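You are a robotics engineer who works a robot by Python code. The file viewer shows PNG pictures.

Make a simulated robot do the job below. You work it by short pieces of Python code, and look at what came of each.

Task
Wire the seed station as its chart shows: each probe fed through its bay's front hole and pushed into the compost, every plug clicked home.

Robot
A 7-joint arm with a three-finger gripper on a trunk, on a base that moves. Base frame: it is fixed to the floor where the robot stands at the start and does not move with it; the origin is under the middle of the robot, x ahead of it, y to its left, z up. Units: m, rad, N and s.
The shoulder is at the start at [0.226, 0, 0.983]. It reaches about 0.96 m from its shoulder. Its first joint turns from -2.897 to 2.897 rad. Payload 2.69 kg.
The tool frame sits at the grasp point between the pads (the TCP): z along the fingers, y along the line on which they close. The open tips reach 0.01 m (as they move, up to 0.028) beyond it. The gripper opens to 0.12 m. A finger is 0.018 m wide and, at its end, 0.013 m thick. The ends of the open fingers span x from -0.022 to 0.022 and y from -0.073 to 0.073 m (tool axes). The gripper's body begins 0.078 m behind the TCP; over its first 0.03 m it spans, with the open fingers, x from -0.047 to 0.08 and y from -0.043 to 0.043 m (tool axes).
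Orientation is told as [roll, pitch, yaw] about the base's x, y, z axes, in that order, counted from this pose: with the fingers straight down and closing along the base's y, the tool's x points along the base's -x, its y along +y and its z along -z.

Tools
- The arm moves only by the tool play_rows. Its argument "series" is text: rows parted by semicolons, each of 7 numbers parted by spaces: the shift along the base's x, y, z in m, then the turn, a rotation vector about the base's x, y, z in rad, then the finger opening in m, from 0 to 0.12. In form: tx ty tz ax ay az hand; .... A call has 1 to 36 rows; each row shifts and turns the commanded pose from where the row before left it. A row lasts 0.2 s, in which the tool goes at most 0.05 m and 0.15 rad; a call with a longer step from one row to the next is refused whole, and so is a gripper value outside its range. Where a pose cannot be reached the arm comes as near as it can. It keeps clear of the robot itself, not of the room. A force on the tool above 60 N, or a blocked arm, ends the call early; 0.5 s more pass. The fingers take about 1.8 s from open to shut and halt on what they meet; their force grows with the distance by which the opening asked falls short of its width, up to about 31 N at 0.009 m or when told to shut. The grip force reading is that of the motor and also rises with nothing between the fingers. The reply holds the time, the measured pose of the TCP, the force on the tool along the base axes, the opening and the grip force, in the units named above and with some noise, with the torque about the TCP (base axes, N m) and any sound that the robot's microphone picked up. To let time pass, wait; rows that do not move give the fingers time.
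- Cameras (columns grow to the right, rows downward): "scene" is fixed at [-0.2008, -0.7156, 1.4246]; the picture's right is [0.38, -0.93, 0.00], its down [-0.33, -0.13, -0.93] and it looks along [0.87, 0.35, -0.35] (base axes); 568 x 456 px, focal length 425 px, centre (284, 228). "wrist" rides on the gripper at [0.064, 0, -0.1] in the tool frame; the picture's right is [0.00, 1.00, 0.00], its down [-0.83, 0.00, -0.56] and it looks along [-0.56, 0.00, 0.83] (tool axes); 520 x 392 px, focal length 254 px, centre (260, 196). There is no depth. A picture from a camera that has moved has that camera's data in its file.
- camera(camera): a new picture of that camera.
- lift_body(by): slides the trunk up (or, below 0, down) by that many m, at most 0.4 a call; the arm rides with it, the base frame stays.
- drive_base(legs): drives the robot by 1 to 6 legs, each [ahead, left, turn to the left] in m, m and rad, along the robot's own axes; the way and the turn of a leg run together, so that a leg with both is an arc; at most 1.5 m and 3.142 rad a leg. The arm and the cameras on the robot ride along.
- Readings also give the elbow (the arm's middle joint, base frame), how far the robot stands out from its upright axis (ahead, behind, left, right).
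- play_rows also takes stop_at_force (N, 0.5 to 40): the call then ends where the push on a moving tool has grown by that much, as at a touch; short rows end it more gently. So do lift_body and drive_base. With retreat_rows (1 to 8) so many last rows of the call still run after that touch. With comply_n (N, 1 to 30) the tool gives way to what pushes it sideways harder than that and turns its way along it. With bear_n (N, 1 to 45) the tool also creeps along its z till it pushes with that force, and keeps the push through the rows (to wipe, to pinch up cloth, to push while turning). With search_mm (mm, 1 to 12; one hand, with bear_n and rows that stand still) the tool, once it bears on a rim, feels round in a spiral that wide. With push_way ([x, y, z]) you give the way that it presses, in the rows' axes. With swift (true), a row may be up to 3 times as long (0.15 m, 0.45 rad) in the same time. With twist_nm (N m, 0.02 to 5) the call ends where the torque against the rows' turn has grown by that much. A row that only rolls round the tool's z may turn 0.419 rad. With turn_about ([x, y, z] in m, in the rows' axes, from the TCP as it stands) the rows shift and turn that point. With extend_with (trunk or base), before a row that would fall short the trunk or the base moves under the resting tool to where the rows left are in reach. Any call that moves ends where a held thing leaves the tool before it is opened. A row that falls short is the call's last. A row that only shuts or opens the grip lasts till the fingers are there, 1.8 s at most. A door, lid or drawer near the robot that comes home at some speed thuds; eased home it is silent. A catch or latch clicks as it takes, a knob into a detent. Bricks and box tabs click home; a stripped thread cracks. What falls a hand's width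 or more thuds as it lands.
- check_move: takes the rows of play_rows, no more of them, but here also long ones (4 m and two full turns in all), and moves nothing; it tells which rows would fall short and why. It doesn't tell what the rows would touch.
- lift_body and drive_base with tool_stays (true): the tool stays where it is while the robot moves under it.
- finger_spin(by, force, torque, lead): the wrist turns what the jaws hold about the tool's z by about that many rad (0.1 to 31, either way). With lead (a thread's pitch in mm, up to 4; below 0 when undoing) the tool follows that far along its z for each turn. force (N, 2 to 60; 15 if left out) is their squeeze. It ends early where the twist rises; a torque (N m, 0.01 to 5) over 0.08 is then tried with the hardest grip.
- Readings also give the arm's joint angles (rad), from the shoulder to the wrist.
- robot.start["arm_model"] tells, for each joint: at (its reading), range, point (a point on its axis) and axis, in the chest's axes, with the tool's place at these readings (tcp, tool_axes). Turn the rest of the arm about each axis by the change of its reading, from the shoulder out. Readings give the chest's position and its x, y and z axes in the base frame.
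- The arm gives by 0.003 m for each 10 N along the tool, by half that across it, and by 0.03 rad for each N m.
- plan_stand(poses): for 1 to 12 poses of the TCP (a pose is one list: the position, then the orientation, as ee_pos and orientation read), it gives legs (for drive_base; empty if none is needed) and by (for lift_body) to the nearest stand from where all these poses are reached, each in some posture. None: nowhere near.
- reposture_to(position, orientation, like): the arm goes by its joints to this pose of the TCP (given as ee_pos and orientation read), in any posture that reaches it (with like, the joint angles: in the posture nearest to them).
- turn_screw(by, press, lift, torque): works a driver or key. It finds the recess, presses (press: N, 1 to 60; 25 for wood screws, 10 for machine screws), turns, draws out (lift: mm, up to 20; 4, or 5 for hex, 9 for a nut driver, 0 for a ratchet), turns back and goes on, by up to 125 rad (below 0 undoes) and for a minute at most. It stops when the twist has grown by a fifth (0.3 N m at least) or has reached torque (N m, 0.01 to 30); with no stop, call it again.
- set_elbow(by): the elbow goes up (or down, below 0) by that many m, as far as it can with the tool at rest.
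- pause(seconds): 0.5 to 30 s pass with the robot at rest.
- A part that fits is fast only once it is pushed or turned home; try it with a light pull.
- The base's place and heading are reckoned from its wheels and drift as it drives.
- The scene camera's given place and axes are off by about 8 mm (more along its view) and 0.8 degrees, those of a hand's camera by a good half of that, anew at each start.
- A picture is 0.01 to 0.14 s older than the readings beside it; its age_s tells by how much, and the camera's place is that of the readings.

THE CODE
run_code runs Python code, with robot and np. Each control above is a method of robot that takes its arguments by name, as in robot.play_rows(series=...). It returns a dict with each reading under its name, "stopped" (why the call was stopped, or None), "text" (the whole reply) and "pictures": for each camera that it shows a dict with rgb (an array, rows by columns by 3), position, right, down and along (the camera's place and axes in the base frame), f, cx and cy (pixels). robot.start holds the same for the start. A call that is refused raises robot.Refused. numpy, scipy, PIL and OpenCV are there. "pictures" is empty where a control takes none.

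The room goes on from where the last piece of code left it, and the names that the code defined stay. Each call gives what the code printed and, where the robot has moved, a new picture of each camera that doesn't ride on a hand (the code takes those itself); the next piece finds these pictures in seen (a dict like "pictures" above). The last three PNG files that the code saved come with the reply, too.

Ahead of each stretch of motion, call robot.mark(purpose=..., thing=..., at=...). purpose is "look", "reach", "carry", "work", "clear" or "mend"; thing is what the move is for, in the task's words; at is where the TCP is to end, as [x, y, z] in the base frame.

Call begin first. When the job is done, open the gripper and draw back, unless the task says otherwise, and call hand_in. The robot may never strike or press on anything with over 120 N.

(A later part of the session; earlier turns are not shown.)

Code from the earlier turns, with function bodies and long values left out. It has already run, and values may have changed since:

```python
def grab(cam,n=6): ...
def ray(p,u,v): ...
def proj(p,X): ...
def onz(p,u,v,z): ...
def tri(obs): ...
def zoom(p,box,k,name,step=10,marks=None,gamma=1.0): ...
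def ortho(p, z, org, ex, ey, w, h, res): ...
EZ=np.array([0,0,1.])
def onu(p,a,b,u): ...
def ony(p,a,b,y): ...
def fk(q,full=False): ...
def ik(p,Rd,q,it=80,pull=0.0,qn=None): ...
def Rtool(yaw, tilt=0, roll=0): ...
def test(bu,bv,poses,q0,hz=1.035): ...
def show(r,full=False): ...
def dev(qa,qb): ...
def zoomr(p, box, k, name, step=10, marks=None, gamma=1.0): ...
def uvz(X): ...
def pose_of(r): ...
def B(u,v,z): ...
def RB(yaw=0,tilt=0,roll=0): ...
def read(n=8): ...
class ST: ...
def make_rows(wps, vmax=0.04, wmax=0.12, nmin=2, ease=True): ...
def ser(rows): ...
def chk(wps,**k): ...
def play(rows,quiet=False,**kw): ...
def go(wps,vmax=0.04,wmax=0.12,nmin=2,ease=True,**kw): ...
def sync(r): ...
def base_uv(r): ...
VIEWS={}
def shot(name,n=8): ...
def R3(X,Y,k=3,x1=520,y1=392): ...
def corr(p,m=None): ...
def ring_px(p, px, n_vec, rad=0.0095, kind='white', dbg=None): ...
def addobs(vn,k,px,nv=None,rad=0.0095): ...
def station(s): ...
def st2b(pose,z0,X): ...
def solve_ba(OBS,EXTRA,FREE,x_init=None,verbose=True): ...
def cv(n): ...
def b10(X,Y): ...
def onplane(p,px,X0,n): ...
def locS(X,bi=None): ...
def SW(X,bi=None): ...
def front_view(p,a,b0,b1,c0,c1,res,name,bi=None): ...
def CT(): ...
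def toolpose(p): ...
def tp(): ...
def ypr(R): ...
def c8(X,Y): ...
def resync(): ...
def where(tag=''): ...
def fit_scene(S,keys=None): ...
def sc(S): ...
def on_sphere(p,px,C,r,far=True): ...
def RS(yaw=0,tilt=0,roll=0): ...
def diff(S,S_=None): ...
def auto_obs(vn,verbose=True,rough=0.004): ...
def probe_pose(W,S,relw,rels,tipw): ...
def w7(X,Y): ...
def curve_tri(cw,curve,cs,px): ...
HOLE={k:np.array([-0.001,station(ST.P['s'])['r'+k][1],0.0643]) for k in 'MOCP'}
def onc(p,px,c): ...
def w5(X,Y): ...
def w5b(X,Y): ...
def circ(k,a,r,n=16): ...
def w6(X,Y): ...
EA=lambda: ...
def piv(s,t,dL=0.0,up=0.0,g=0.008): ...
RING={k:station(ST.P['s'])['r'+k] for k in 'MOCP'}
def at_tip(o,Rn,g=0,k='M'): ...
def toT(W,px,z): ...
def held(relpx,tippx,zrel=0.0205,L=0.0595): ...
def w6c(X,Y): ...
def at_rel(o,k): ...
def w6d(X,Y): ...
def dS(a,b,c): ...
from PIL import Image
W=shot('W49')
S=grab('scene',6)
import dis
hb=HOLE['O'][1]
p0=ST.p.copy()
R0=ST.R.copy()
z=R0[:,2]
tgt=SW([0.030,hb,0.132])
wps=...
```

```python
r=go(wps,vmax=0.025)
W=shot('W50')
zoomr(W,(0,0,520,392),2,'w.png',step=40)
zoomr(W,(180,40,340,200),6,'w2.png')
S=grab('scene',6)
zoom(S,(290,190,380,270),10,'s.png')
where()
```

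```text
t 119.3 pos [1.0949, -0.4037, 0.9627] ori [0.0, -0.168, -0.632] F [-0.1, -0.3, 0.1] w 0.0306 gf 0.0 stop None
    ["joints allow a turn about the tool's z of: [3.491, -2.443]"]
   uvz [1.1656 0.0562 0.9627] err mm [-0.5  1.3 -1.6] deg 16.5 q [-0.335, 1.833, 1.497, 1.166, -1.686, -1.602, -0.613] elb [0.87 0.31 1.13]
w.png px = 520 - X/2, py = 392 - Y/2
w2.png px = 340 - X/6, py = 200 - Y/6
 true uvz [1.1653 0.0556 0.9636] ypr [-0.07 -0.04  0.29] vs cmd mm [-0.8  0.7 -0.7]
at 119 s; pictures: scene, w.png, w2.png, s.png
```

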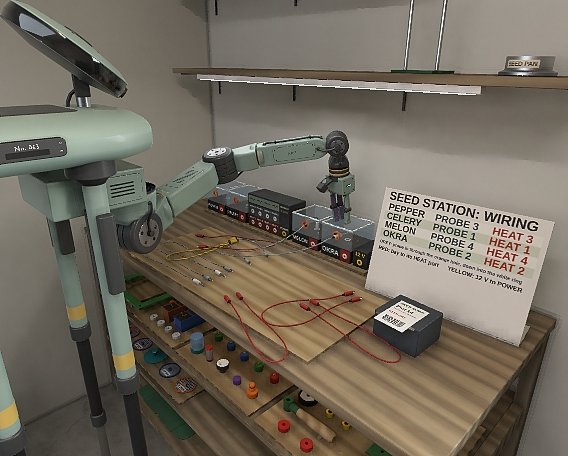

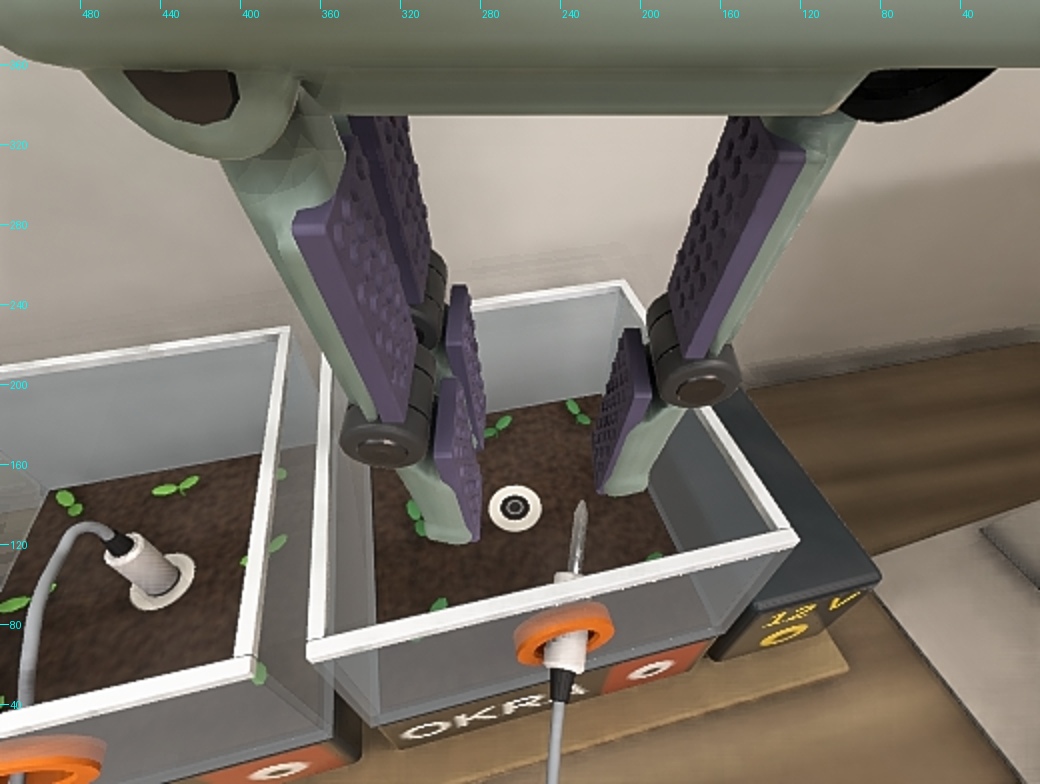

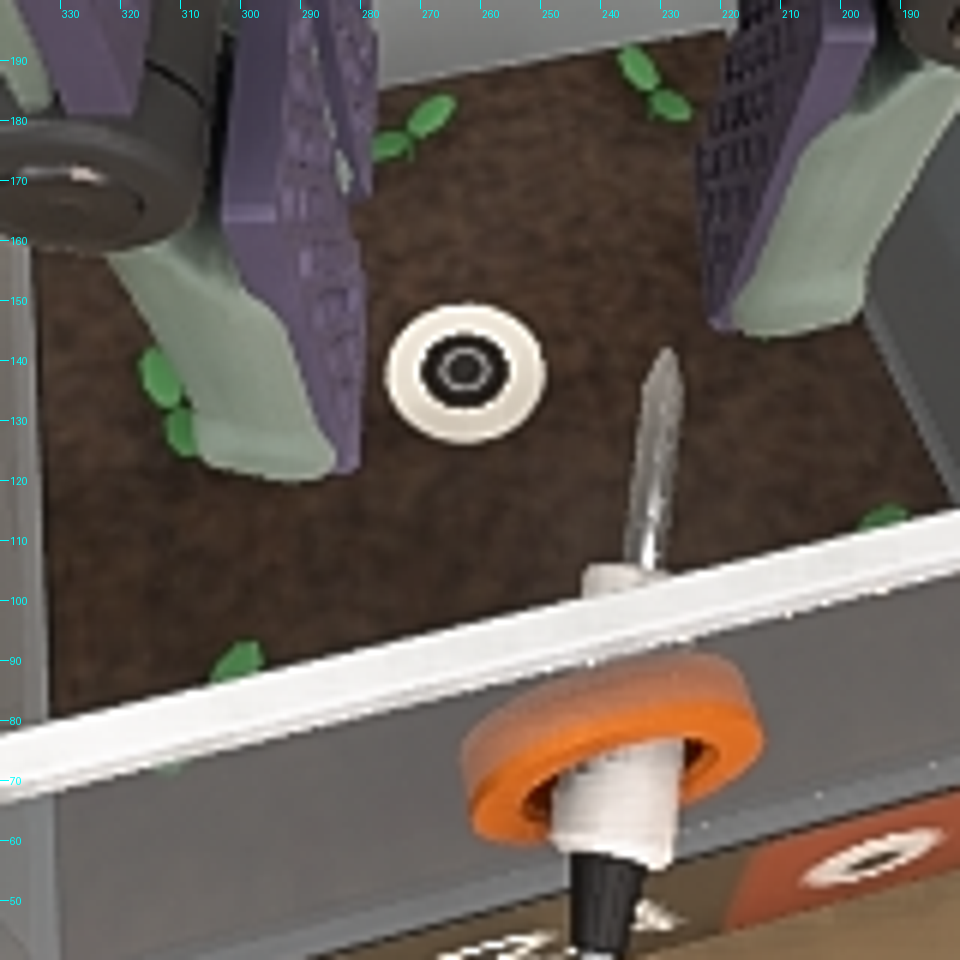

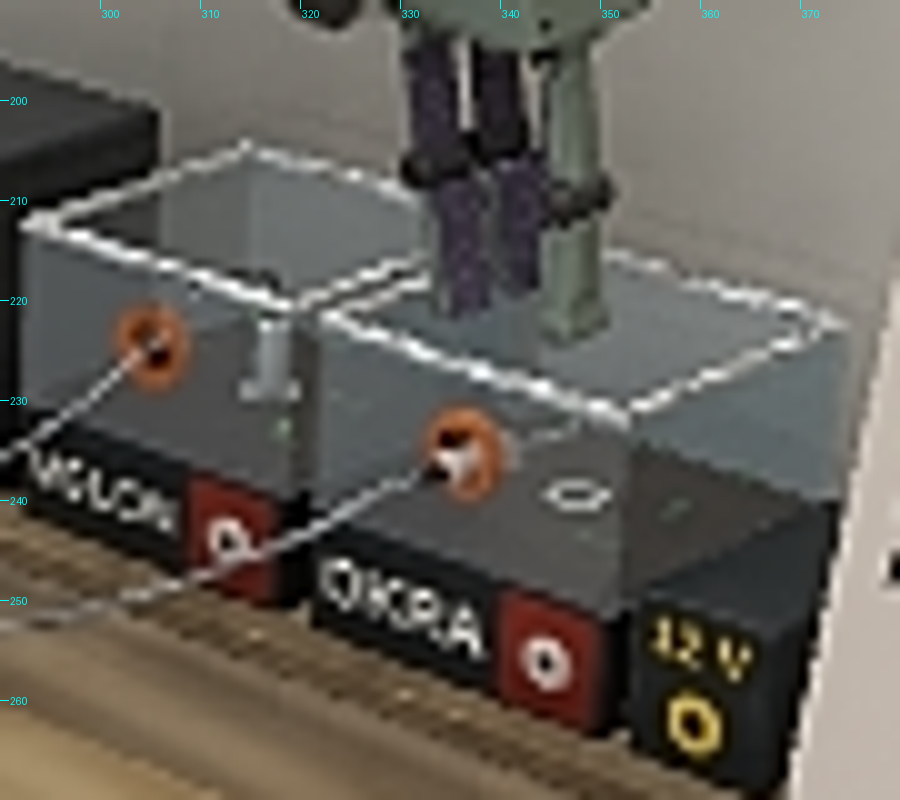

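```python
print(r['text'])
Wn=grab('wrist',3)
for P_ in (W,Wn):
    p,R=toolpose(P_)
    print(uvz(p),ypr(R), P_['right'],P_['along'])
print(ypr(ST.R))
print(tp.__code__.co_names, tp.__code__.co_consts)
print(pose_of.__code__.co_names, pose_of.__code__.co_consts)
print(ypr(pose_of(r)[1]))
zoomr(Wn,(0,0,520,392),2,'w.png',step=40)
```

```text
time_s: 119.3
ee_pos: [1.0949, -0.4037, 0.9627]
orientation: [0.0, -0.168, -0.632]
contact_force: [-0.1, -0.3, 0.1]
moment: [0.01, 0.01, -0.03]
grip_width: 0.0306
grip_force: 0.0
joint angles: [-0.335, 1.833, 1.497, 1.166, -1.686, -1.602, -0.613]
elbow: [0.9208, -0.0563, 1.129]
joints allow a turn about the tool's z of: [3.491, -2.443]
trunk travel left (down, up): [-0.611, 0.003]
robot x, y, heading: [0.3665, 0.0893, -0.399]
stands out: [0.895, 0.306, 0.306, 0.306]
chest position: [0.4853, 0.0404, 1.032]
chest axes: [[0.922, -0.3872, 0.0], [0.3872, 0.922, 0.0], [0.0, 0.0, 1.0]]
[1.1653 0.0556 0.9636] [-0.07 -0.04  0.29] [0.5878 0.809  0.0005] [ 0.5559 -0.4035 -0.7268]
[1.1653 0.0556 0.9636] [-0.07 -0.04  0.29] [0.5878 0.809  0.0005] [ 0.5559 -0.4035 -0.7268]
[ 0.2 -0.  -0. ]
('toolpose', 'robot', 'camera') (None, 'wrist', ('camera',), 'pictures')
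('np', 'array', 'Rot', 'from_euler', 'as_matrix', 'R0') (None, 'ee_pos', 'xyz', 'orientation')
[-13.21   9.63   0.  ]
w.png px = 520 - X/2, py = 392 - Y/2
at 119 s; pictures: w.png
```

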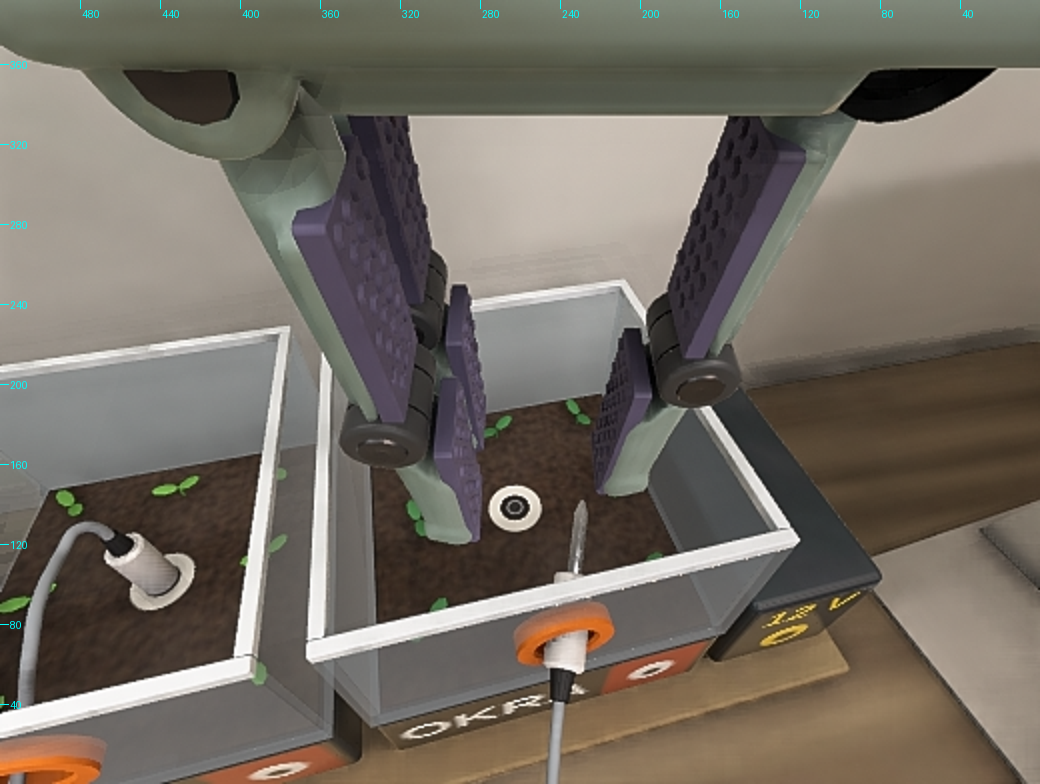

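```python
R0=np.diag([-1.,1.,-1.])
print(ypr(ST.R), ypr(pose_of(r)[1]), ypr(toolpose(W)[1]))
import types
used=set()
for k,f in list(globals().items()):
    if isinstance(f,types.FunctionType) and f.__globals__ is globals():
        def names(c):
            s=set()
            for ins in dis.get_instructions(c):
                if ins.opname=='LOAD_GLOBAL': s.add(ins.argval)
            for cc in c.co_consts:
                if isinstance(cc,types.CodeType): s|=names(cc)
            return s
        used|=names(f.__code__)
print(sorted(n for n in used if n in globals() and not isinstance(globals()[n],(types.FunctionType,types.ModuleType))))
Wc=corr(W)
for k in 'O':
    print('hole px',proj(Wc,SW(HOLE[k])),'ring px',proj(Wc,SW(RING[k])))
print('ringM',proj(Wc,SW(RING['M'])))
zoomr(W,(200,20,280,150),7,'w2.png')
```

```text
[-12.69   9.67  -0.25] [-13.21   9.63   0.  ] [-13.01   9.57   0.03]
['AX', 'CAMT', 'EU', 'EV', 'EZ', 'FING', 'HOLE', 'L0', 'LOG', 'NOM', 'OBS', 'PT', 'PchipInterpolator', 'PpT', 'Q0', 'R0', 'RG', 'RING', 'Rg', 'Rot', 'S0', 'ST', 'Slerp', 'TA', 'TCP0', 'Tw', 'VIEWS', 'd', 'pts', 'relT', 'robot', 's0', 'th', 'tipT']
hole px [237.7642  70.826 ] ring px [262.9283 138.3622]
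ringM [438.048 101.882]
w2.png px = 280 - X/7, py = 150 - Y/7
at 119 s; pictures: w2.png
```

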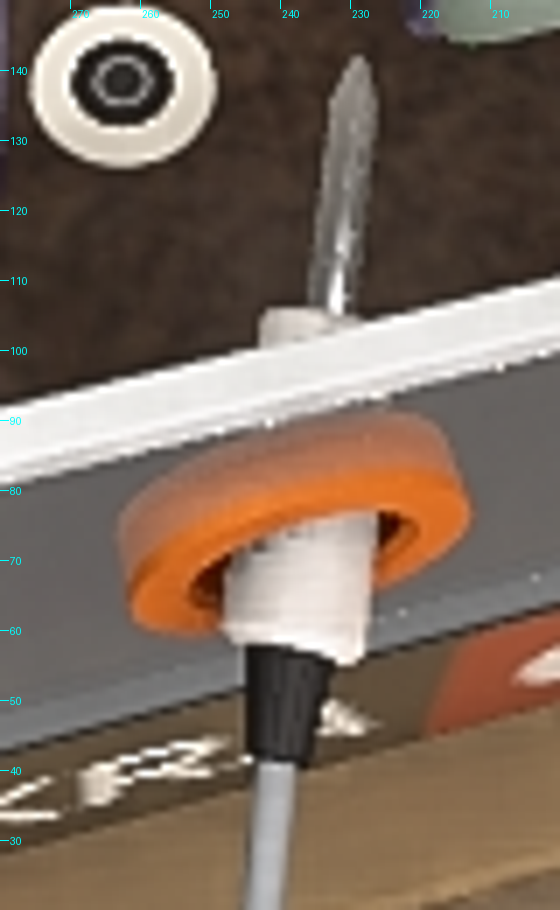

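```python
Sc=sc(S)
tipw=(229,142); relw=(240.5,41); shw=(233.3,104.5); rearw=(238.6,58)
for c_ in (0.058,0.061,0.064):
    print(c_,[np.round(locS(onc(Wc,px,c_))*1000,1) for px in (tipw,shw,rearw,relw)])
zoom(S,(322,222,357,248),25,'s.png',step=5)
for nm,pw,ps in (('tip',tipw,(348,232.3)),('rel',relw,(331.7,237.8))):
    try:
        print(nm,tri([(Wc,pw),(Sc,ps)]))
    except Exception as e: print(e)
print(proj(Sc,SW(HOLE['O'])))
```

```text
0.058 [array([-972.5, -609.3, -774.3]), array([-1001.5,  -608.8,  -774.3]), array([-1030. ,  -608.3,  -774.3]), array([-1038.8,  -608.2,  -774.3])]
0.061 [array([-974.4, -609.2, -771.3]), array([-1002.9,  -608.7,  -771.3]), array([-1030.9,  -608.2,  -771.3]), array([-1039.5,  -608.1,  -771.3])]
0.064 [array([-976.3, -609.1, -768.3]), array([-1004.3,  -608.6,  -768.3]), array([-1031.7,  -608.2,  -768.3]), array([-1040.2,  -608. ,  -768.3])]
not enough values to unpack (expected 3, got 2)
not enough values to unpack (expected 3, got 2)
[335.8392 235.3648]
at 119 s; pictures: s.png
```

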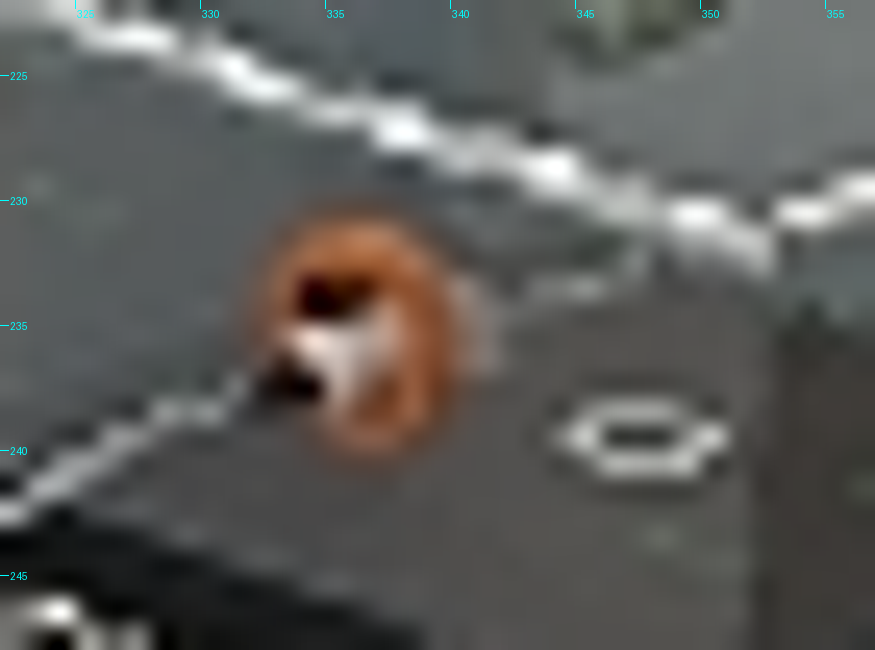

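```python
for c_ in (0.058,0.061,0.064):
    print(c_,[np.round(onc(Wc,px,c_)*1000,1) for px in (tipw,shw,rearw,relw)])
for nm,pw,ps in (('tip',tipw,(347.8,232.6)),('rel',relw,(332,237.6)),('sh',shw,(341.3,234.8))):
    o=tri([(Wc,*pw),(Sc,*ps)])
    print(nm,o, locS(o[0] if isinstance(o,tuple) else o))
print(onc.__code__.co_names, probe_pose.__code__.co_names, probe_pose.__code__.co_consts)
```

```text
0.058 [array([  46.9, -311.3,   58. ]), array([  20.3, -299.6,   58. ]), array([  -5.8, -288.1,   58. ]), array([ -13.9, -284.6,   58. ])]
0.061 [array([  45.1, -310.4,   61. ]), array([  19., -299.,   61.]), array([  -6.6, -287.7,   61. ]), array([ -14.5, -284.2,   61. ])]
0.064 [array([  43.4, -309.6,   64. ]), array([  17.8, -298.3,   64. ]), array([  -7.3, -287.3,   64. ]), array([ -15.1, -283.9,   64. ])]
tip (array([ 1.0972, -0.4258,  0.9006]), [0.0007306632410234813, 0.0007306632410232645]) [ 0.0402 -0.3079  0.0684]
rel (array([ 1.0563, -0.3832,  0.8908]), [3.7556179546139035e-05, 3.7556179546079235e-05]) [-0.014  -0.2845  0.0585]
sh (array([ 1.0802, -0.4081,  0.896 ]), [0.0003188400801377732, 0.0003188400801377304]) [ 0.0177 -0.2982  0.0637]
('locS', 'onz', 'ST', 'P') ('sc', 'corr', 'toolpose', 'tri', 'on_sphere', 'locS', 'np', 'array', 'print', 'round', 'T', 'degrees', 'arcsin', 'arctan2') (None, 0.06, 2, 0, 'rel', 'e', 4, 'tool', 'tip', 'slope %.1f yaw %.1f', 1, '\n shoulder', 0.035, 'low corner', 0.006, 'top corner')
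at 119 s; pictures: none, as the robot has not moved
```

```python
shS=np.array([0.0180,-0.2984,0.0635])
Rn=RS(-22.5,9)
shT=np.array([0.0250,0.0,0.018])
pg=SW(shS)-Rn@shT
print(locS(pg))
robot.mark(purpose='reach',thing='OKRA probe needle, inside the bay',at=[float(x) for x in pg])
zz=Rn[:,2]
wps=[(pg-0.022*zz,Rn,0.02),(pg,Rn,0.016)]
r=go(wps,vmax=0.02,stop_at_force=4)
W=shot('W51'); Wc=corr(W)
zoomr(W,(190,90,310,210),8,'w2.png')
S=grab('scene',6)
zoom(S,(315,205,365,255),18,'s.png',step=5)
where()
pT,RT=toolpose(W)
for nm,X in (('sh',shT),('rearfinger rear tip corner',[0.022,0.008,0.025]),('tip',shT-[0.025,0,0])):
    print(nm,proj(Wc,pT+RT@np.array(X)))
```

```text
[ 0.0382 -0.3068  0.0852]
t 121.9 pos [1.0962, -0.4228, 0.9184] ori [0.005, -0.159, -0.799] F [-0.6, -0.1, 0.0] w 0.0164 gf 0.1 stop None
    ["joints allow a turn about the tool's z of: [3.316, -2.618]"]
   uvz [1.1743 0.0391 0.9184] err mm [-0.1  1.3  0.9] deg 0.53 q [-0.297, 1.758, 1.529, 1.14, -1.649, -1.545, -0.452] elb [0.88 0.3  1.1 ]
w2.png px = 310 - X/8, py = 210 - Y/8
 true uvz [1.1738 0.0386 0.917 ] ypr [-22.41   9.06   0.26] vs cmd mm [-0.6  0.7 -0.4]
sh [249.034  120.3156]
rearfinger rear tip corner [265.594  121.7494]
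tip [250.2958 167.2745]
at 122 s; pictures: scene, w2.png, s.png
```

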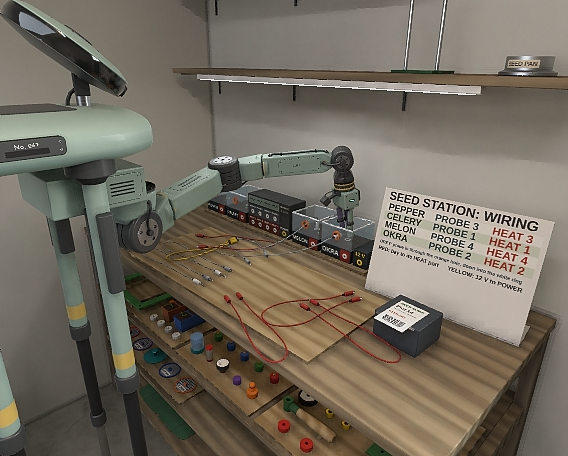

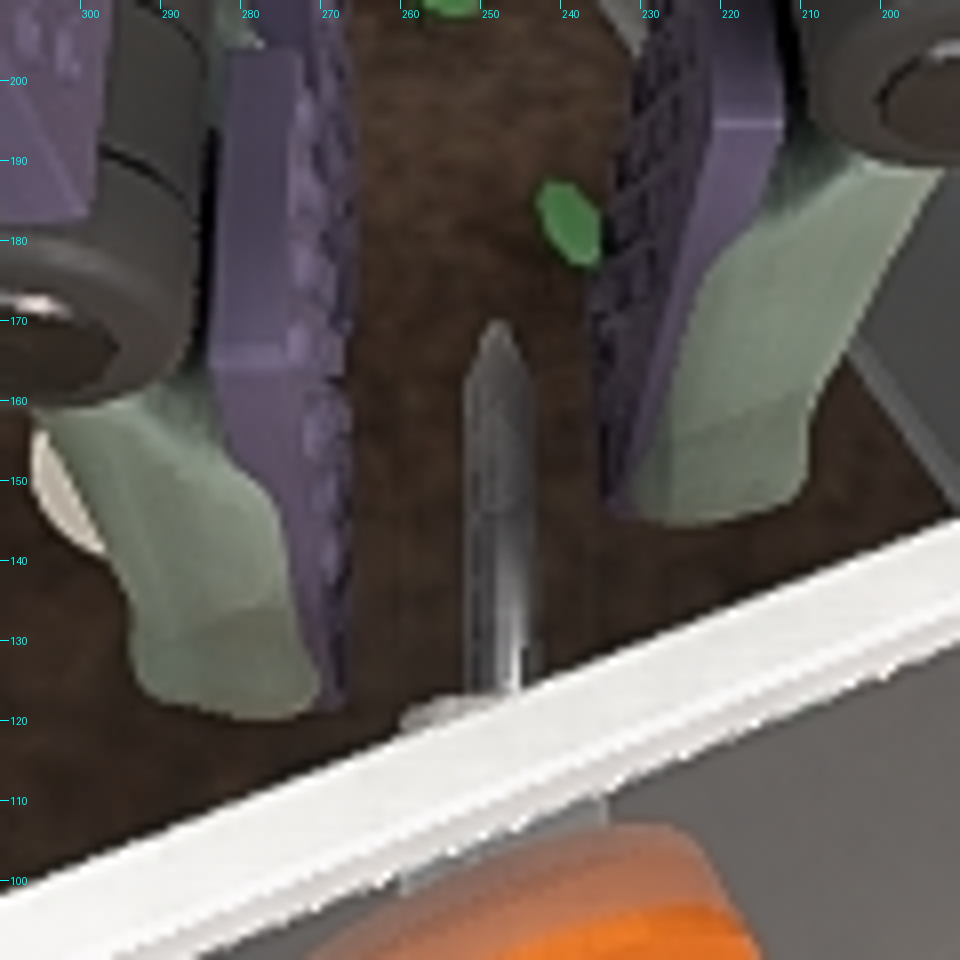

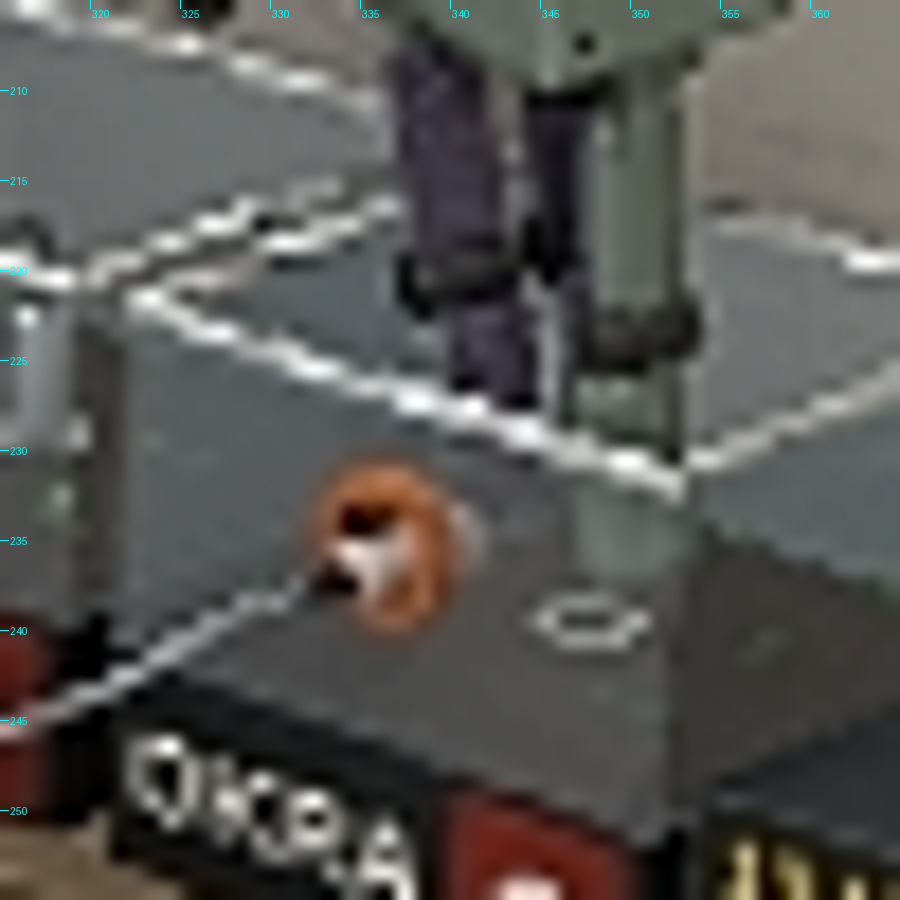

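```python
relT=np.array([0.0600,0.0,0.018])
def at_b(abc,Rn,g=0.0): return (SW(abc)-Rn@relT,Rn,g)
hbO=HOLE['O'][1]
wps=[at_b([0.000,hbO+0.000,0.0625],RS(-19,6)),
     at_b([0.016,hbO,0.0630],RS(-10,4)),
     at_b([0.031,hbO,0.0590],RS(-2,4)),
     at_b([0.036,hbO,0.0430],RS(0,4))]
print([np.round(locS(w_[0]),4) for w_ in wps])
robot.mark(purpose='carry',thing='OKRA probe, through its hole into the bay',at=[float(x) for x in wps[-1][0]])
r=play([[0,0,0,0,0,0,0.0]])
W=shot('W52'); zoomr(W,(190,90,310,210),8,'w1.png')
if r['grip_width']>0.0008 and r['grip_width']<0.006:
    r=go(wps[:2],vmax=0.02,stop_at_force=5)
    W=shot('W53'); zoomr(W,(150,0,350,200),5,'w2.png')
    S=grab('scene',6); zoom(S,(315,205,365,255),18,'s.png',step=5)
where()
```

```text
[array([ 0.0546, -0.3085,  0.0867]), array([ 0.0737, -0.2999,  0.0851]), array([ 0.0896, -0.2917,  0.0811]), array([ 0.0946, -0.2897,  0.0651])]
t 122.7 pos [1.0963, -0.4228, 0.9184] ori [0.005, -0.159, -0.799] F [0.2, 0.9, -0.7] w 0.0041 gf 28.6 stop None
    ['mean force: [0.12, 0.22, -0.08]', "joints allow a turn about the tool's z of: [3.316, -2.618]"]
   uvz [1.1744 0.0392 0.9184] err mm [-0.   1.3  0.9] deg 0.53 q [-0.297, 1.758, 1.529, 1.14, -1.649, -1.545, -0.452] elb [0.88 0.3  1.1 ]
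w1.png px = 310 - X/8, py = 210 - Y/8
t 124.7 pos [1.1306, -0.4298, 0.9166] ori [0.003, -0.07, -0.582] F [-0.5, 0.6, -0.6] w 0.0041 gf 28.6 stop None
    ["joints allow a turn about the tool's z of: [3.316, -2.443]"]
   uvz [1.2087 0.0461 0.9166] err mm [-1.2  1.2 -0.8] deg 0.56 q [-0.11, 1.745, 1.557, 0.742, -1.644, -1.648, -0.454] elb [0.89 0.23 1.1 ]
w2.png px = 350 - X/5, py = 200 - Y/5
 true uvz [1.2088 0.0445 0.9167] ypr [-10.02   3.99   0.27] vs cmd mm [-1.  -0.4 -0.7]
at 125 s; pictures: scene, w1.png, w2.png, s.png
```

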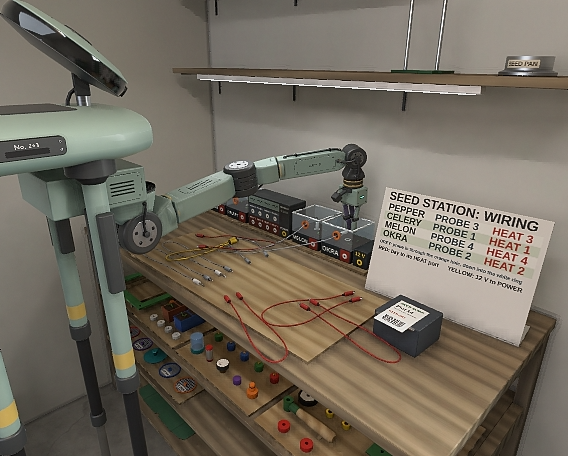

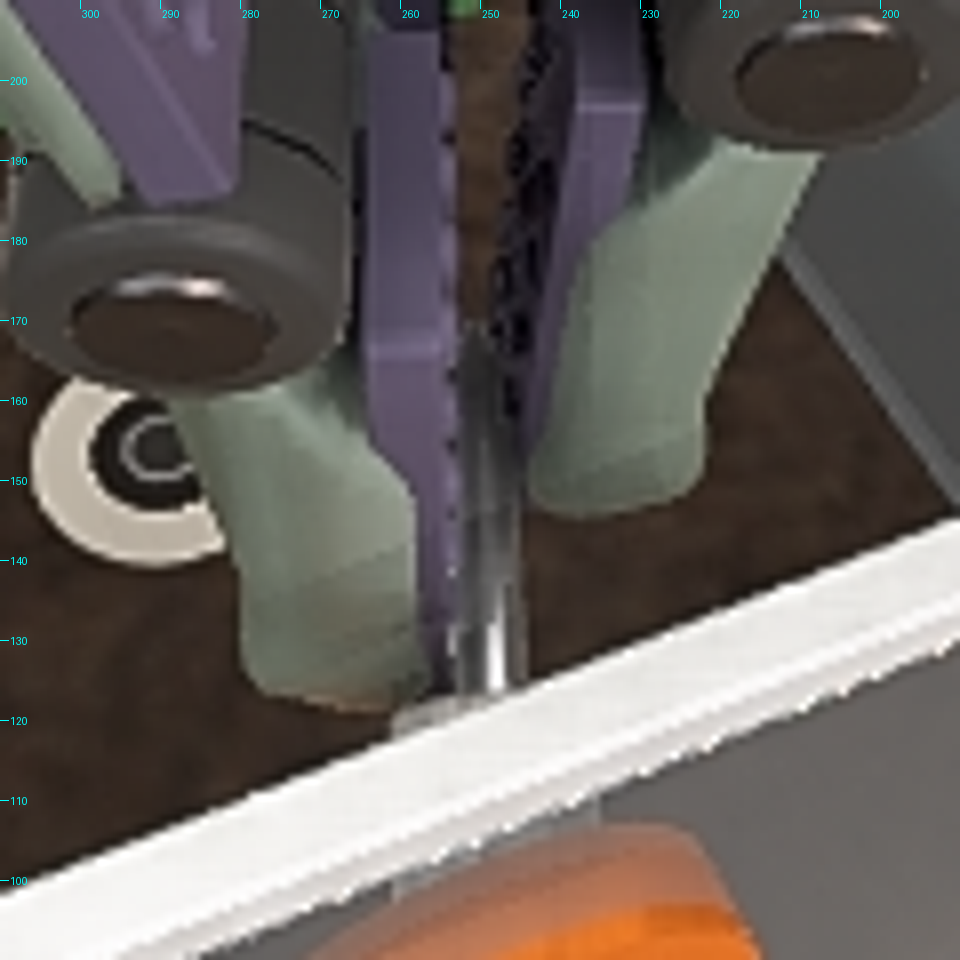

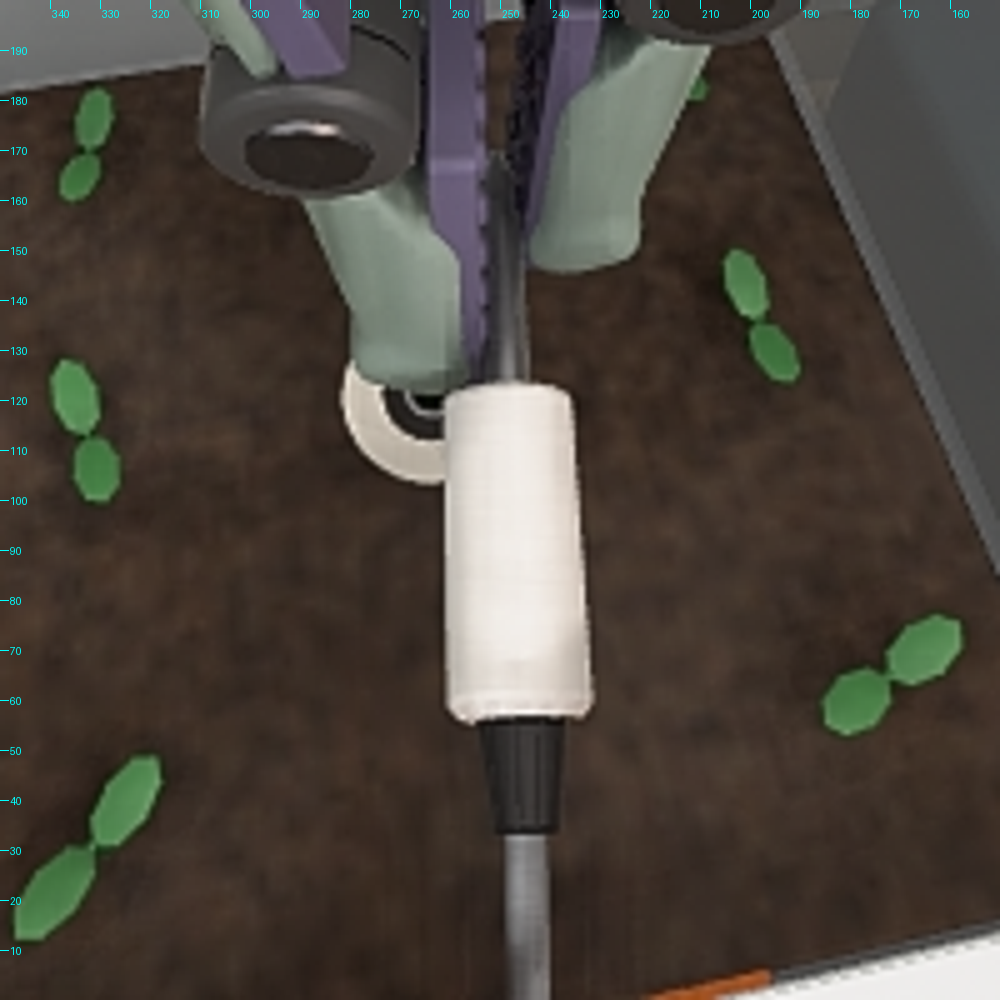

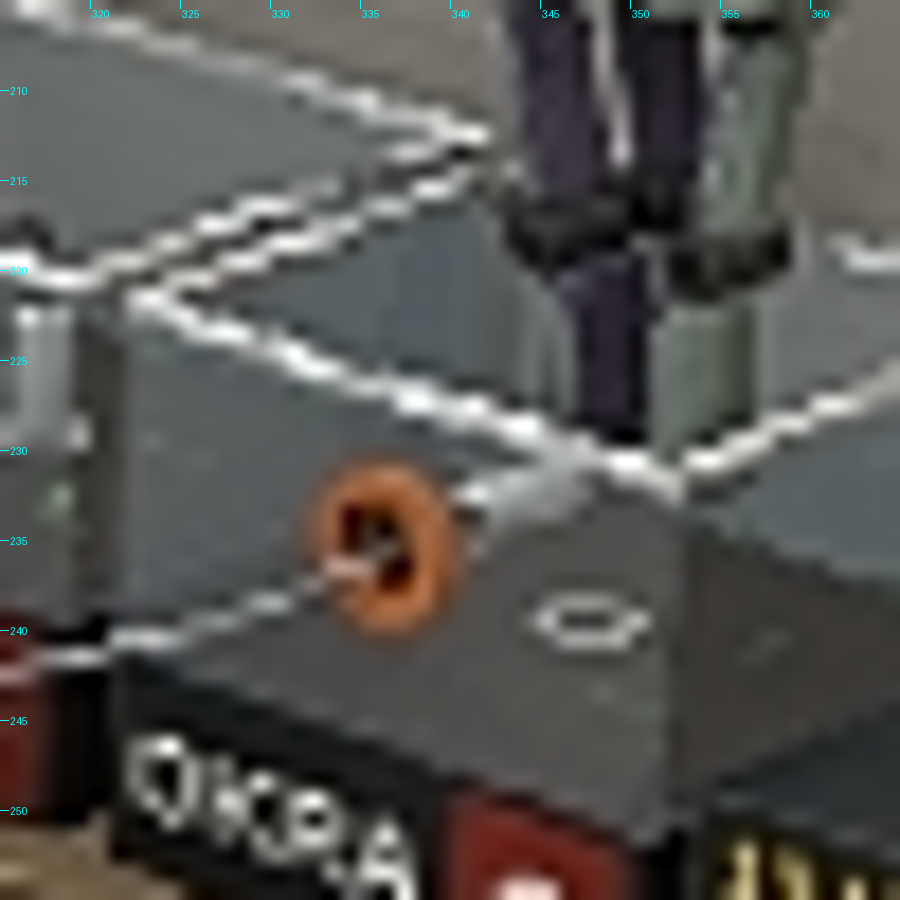

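```python
zoom(S,(180,205,365,300),6,'s.png',step=10)
print(chk(wps[2:])['text'])
print(held((245.3,33.5),(250,170),zrel=0.018))
```

```text
every row is in reach
every row is in reach
rel [ 0.0596 -0.0006  0.018 ] tip [ 0.0002 -0.      0.0146] droop -3.3 side 0.5
(array([ 0.0596, -0.0006,  0.018 ]), array([-0.9983,  0.0086, -0.058 ]))
at 125 s; pictures: scene, s.png
```

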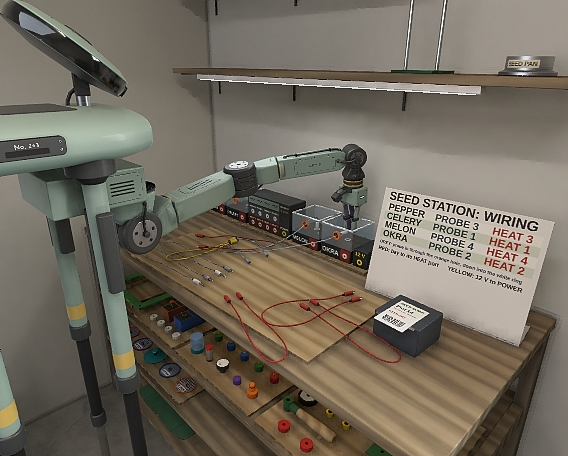

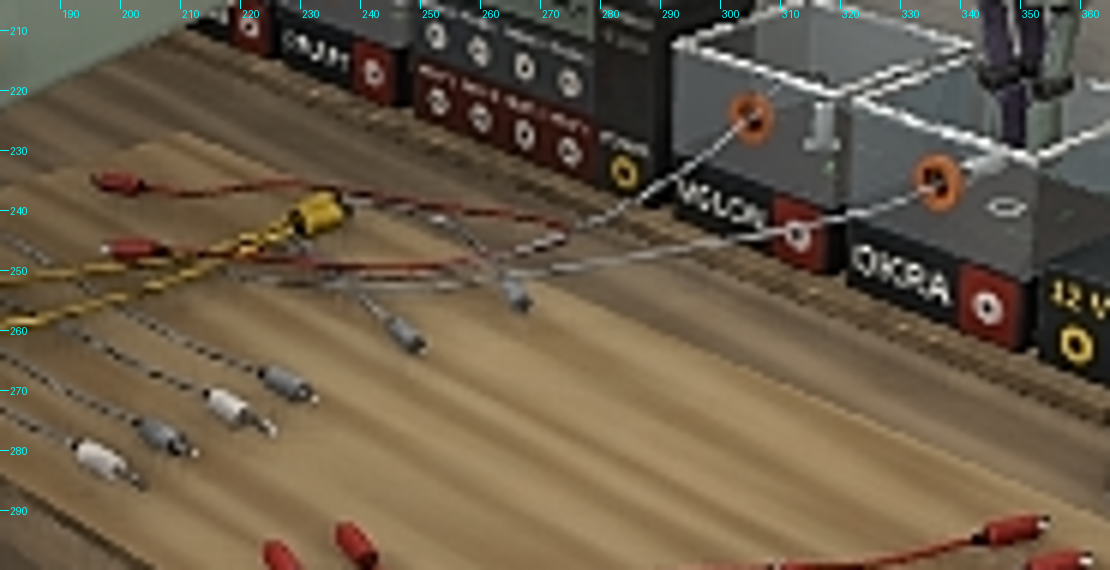

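```python
relT=np.array([0.0596,-0.0006,0.018])
wps=[at_b([0.025,hbO-0.006,0.0630],RS(-4,4)),
     at_b([0.034,hbO-0.016,0.0620],RS(0,4)),
     at_b([0.035,hbO-0.025,0.0560],RS(2,4)),
     at_b([0.0355,hbO-0.017,0.0470],RS(1,3)),
     at_b([0.0355,hbO-0.006,0.0430],RS(0,2))]
print([np.round(locS(w_[0]),4) for w_ in wps])
robot.mark(purpose='carry',thing='OKRA probe, onto the compost to take it by its body',at=[float(x) for x in wps[-1][0]])
r=go(wps,vmax=0.02,stop_at_force=4)
W=shot('W54'); zoomr(W,(150,0,350,200),5,'w2.png')
S=grab('scene',6); zoom(S,(315,205,365,255),18,'s.png',step=5)
zoom(S,(180,205,365,300),6,'s2.png',step=10)
where()
```

```text
[array([ 0.0831, -0.2991,  0.0851]), array([ 0.0922, -0.3051,  0.0841]), array([ 0.0931, -0.312 ,  0.0781]), array([ 0.0941, -0.3051,  0.0681]), array([ 0.0944, -0.2951,  0.0631])]
t 127.2 pos [1.1525, -0.434, 0.8946] ori [0.006, -0.042, -0.405] F [-0.1, 0.3, 0.0] w 0.0041 gf 28.7 stop None
    ["joints allow a turn about the tool's z of: [3.316, -2.443]"]
   uvz [1.2305 0.0508 0.8946] err mm [-0.1  1.1 -0.7] deg 0.66 q [0.058, 1.705, 1.569, 0.391, -1.599, -1.66, -0.443] elb [0.88 0.17 1.09]
w2.png px = 350 - X/5, py = 200 - Y/5
 true uvz [1.231  0.0492 0.8948] ypr [0.16 2.33 0.28] vs cmd mm [ 0.4 -0.5 -0.6]
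at 127 s; pictures: scene, w2.png, s.png, s2.png
```

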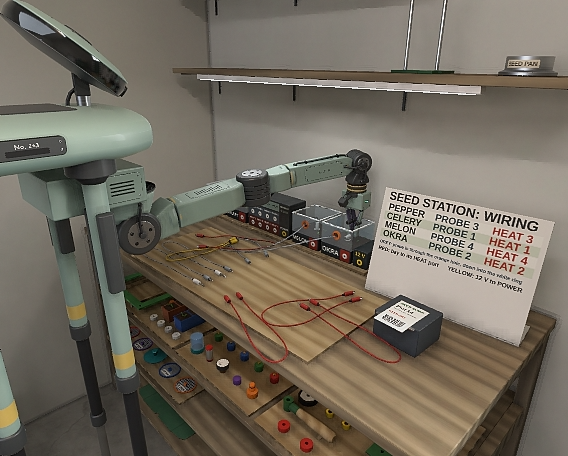

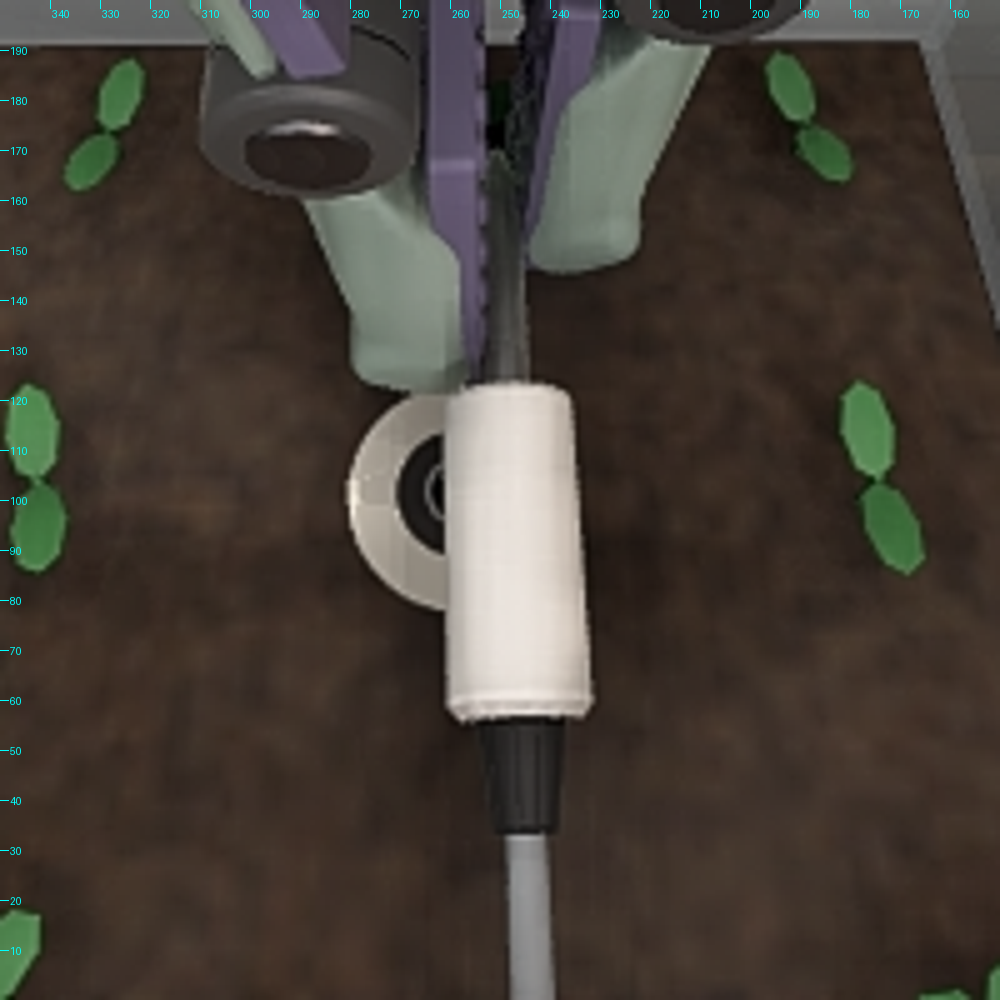

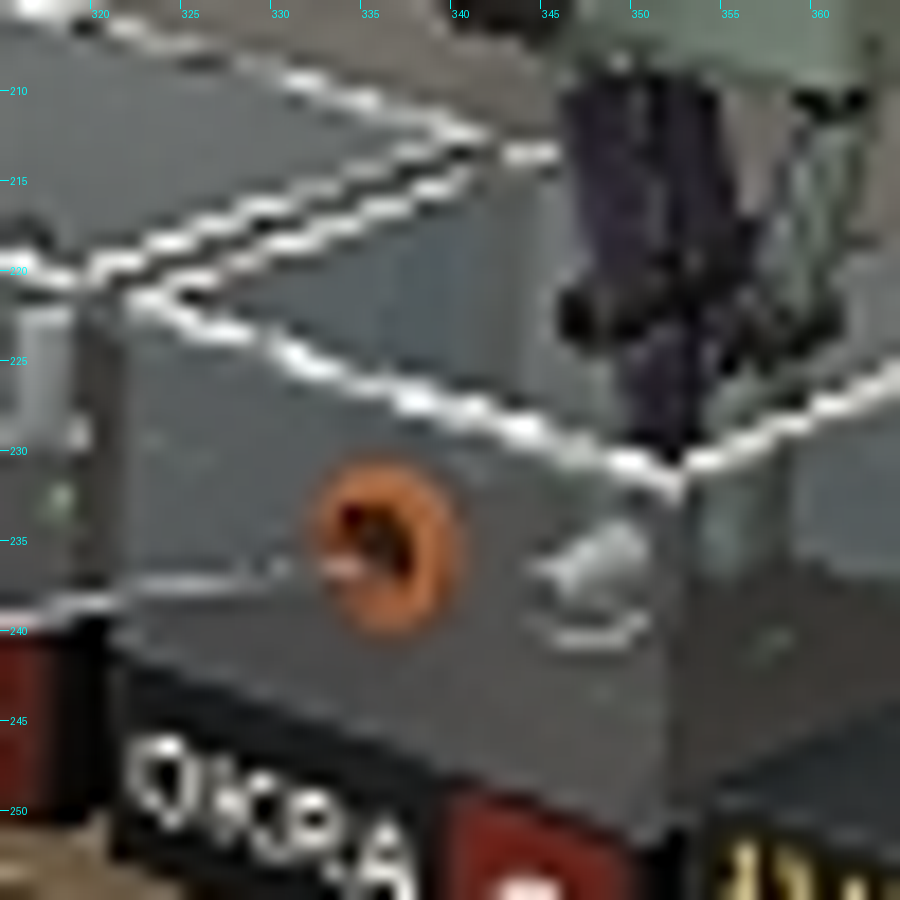

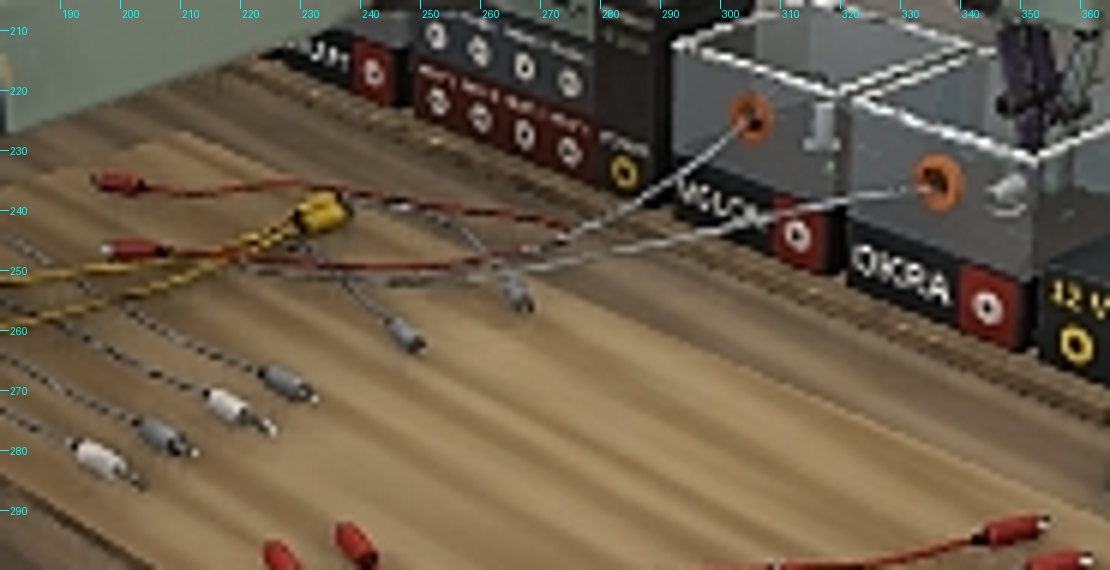

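```python
robot.mark(purpose='reach',thing='OKRA probe body',at=[float(x) for x in SW([0.056,hbO-0.005,0.060])])
r=go([(ST.p-0.002*EZ-0.001*EA(),ST.R,0.012),(ST.p-0.003*EZ-0.004*EA(),RS(0,0),0.028)],vmax=0.02,nmin=4)
W=shot('W55'); zoomr(W,(150,0,350,200),5,'w2.png')
S=grab('scene',6); zoom(S,(315,205,365,255),18,'s.png',step=5)
where()
```

```text
t 128.5 pos [1.1479, -0.4312, 0.892] ori [0.005, -0.003, -0.402] F [0.1, 0.2, 0.1] w 0.0278 gf 0.0 stop None
    ["joints allow a turn about the tool's z of: [0.0, 0.0]"]
   uvz [1.2251 0.0516 0.892 ] err mm [-1.4  1.9 -0.3] deg 0.41 q [0.126, 1.7, 1.569, 0.253, -1.595, -1.695, -0.374] elb [0.88 0.15 1.08]
w2.png px = 350 - X/5, py = 200 - Y/5
 true uvz [1.2245 0.0504 0.8912] ypr [ 0.09 -0.    0.23] vs cmd mm [-2.1  0.7 -1.1]
at 129 s; pictures: scene, w2.png, s.png
```

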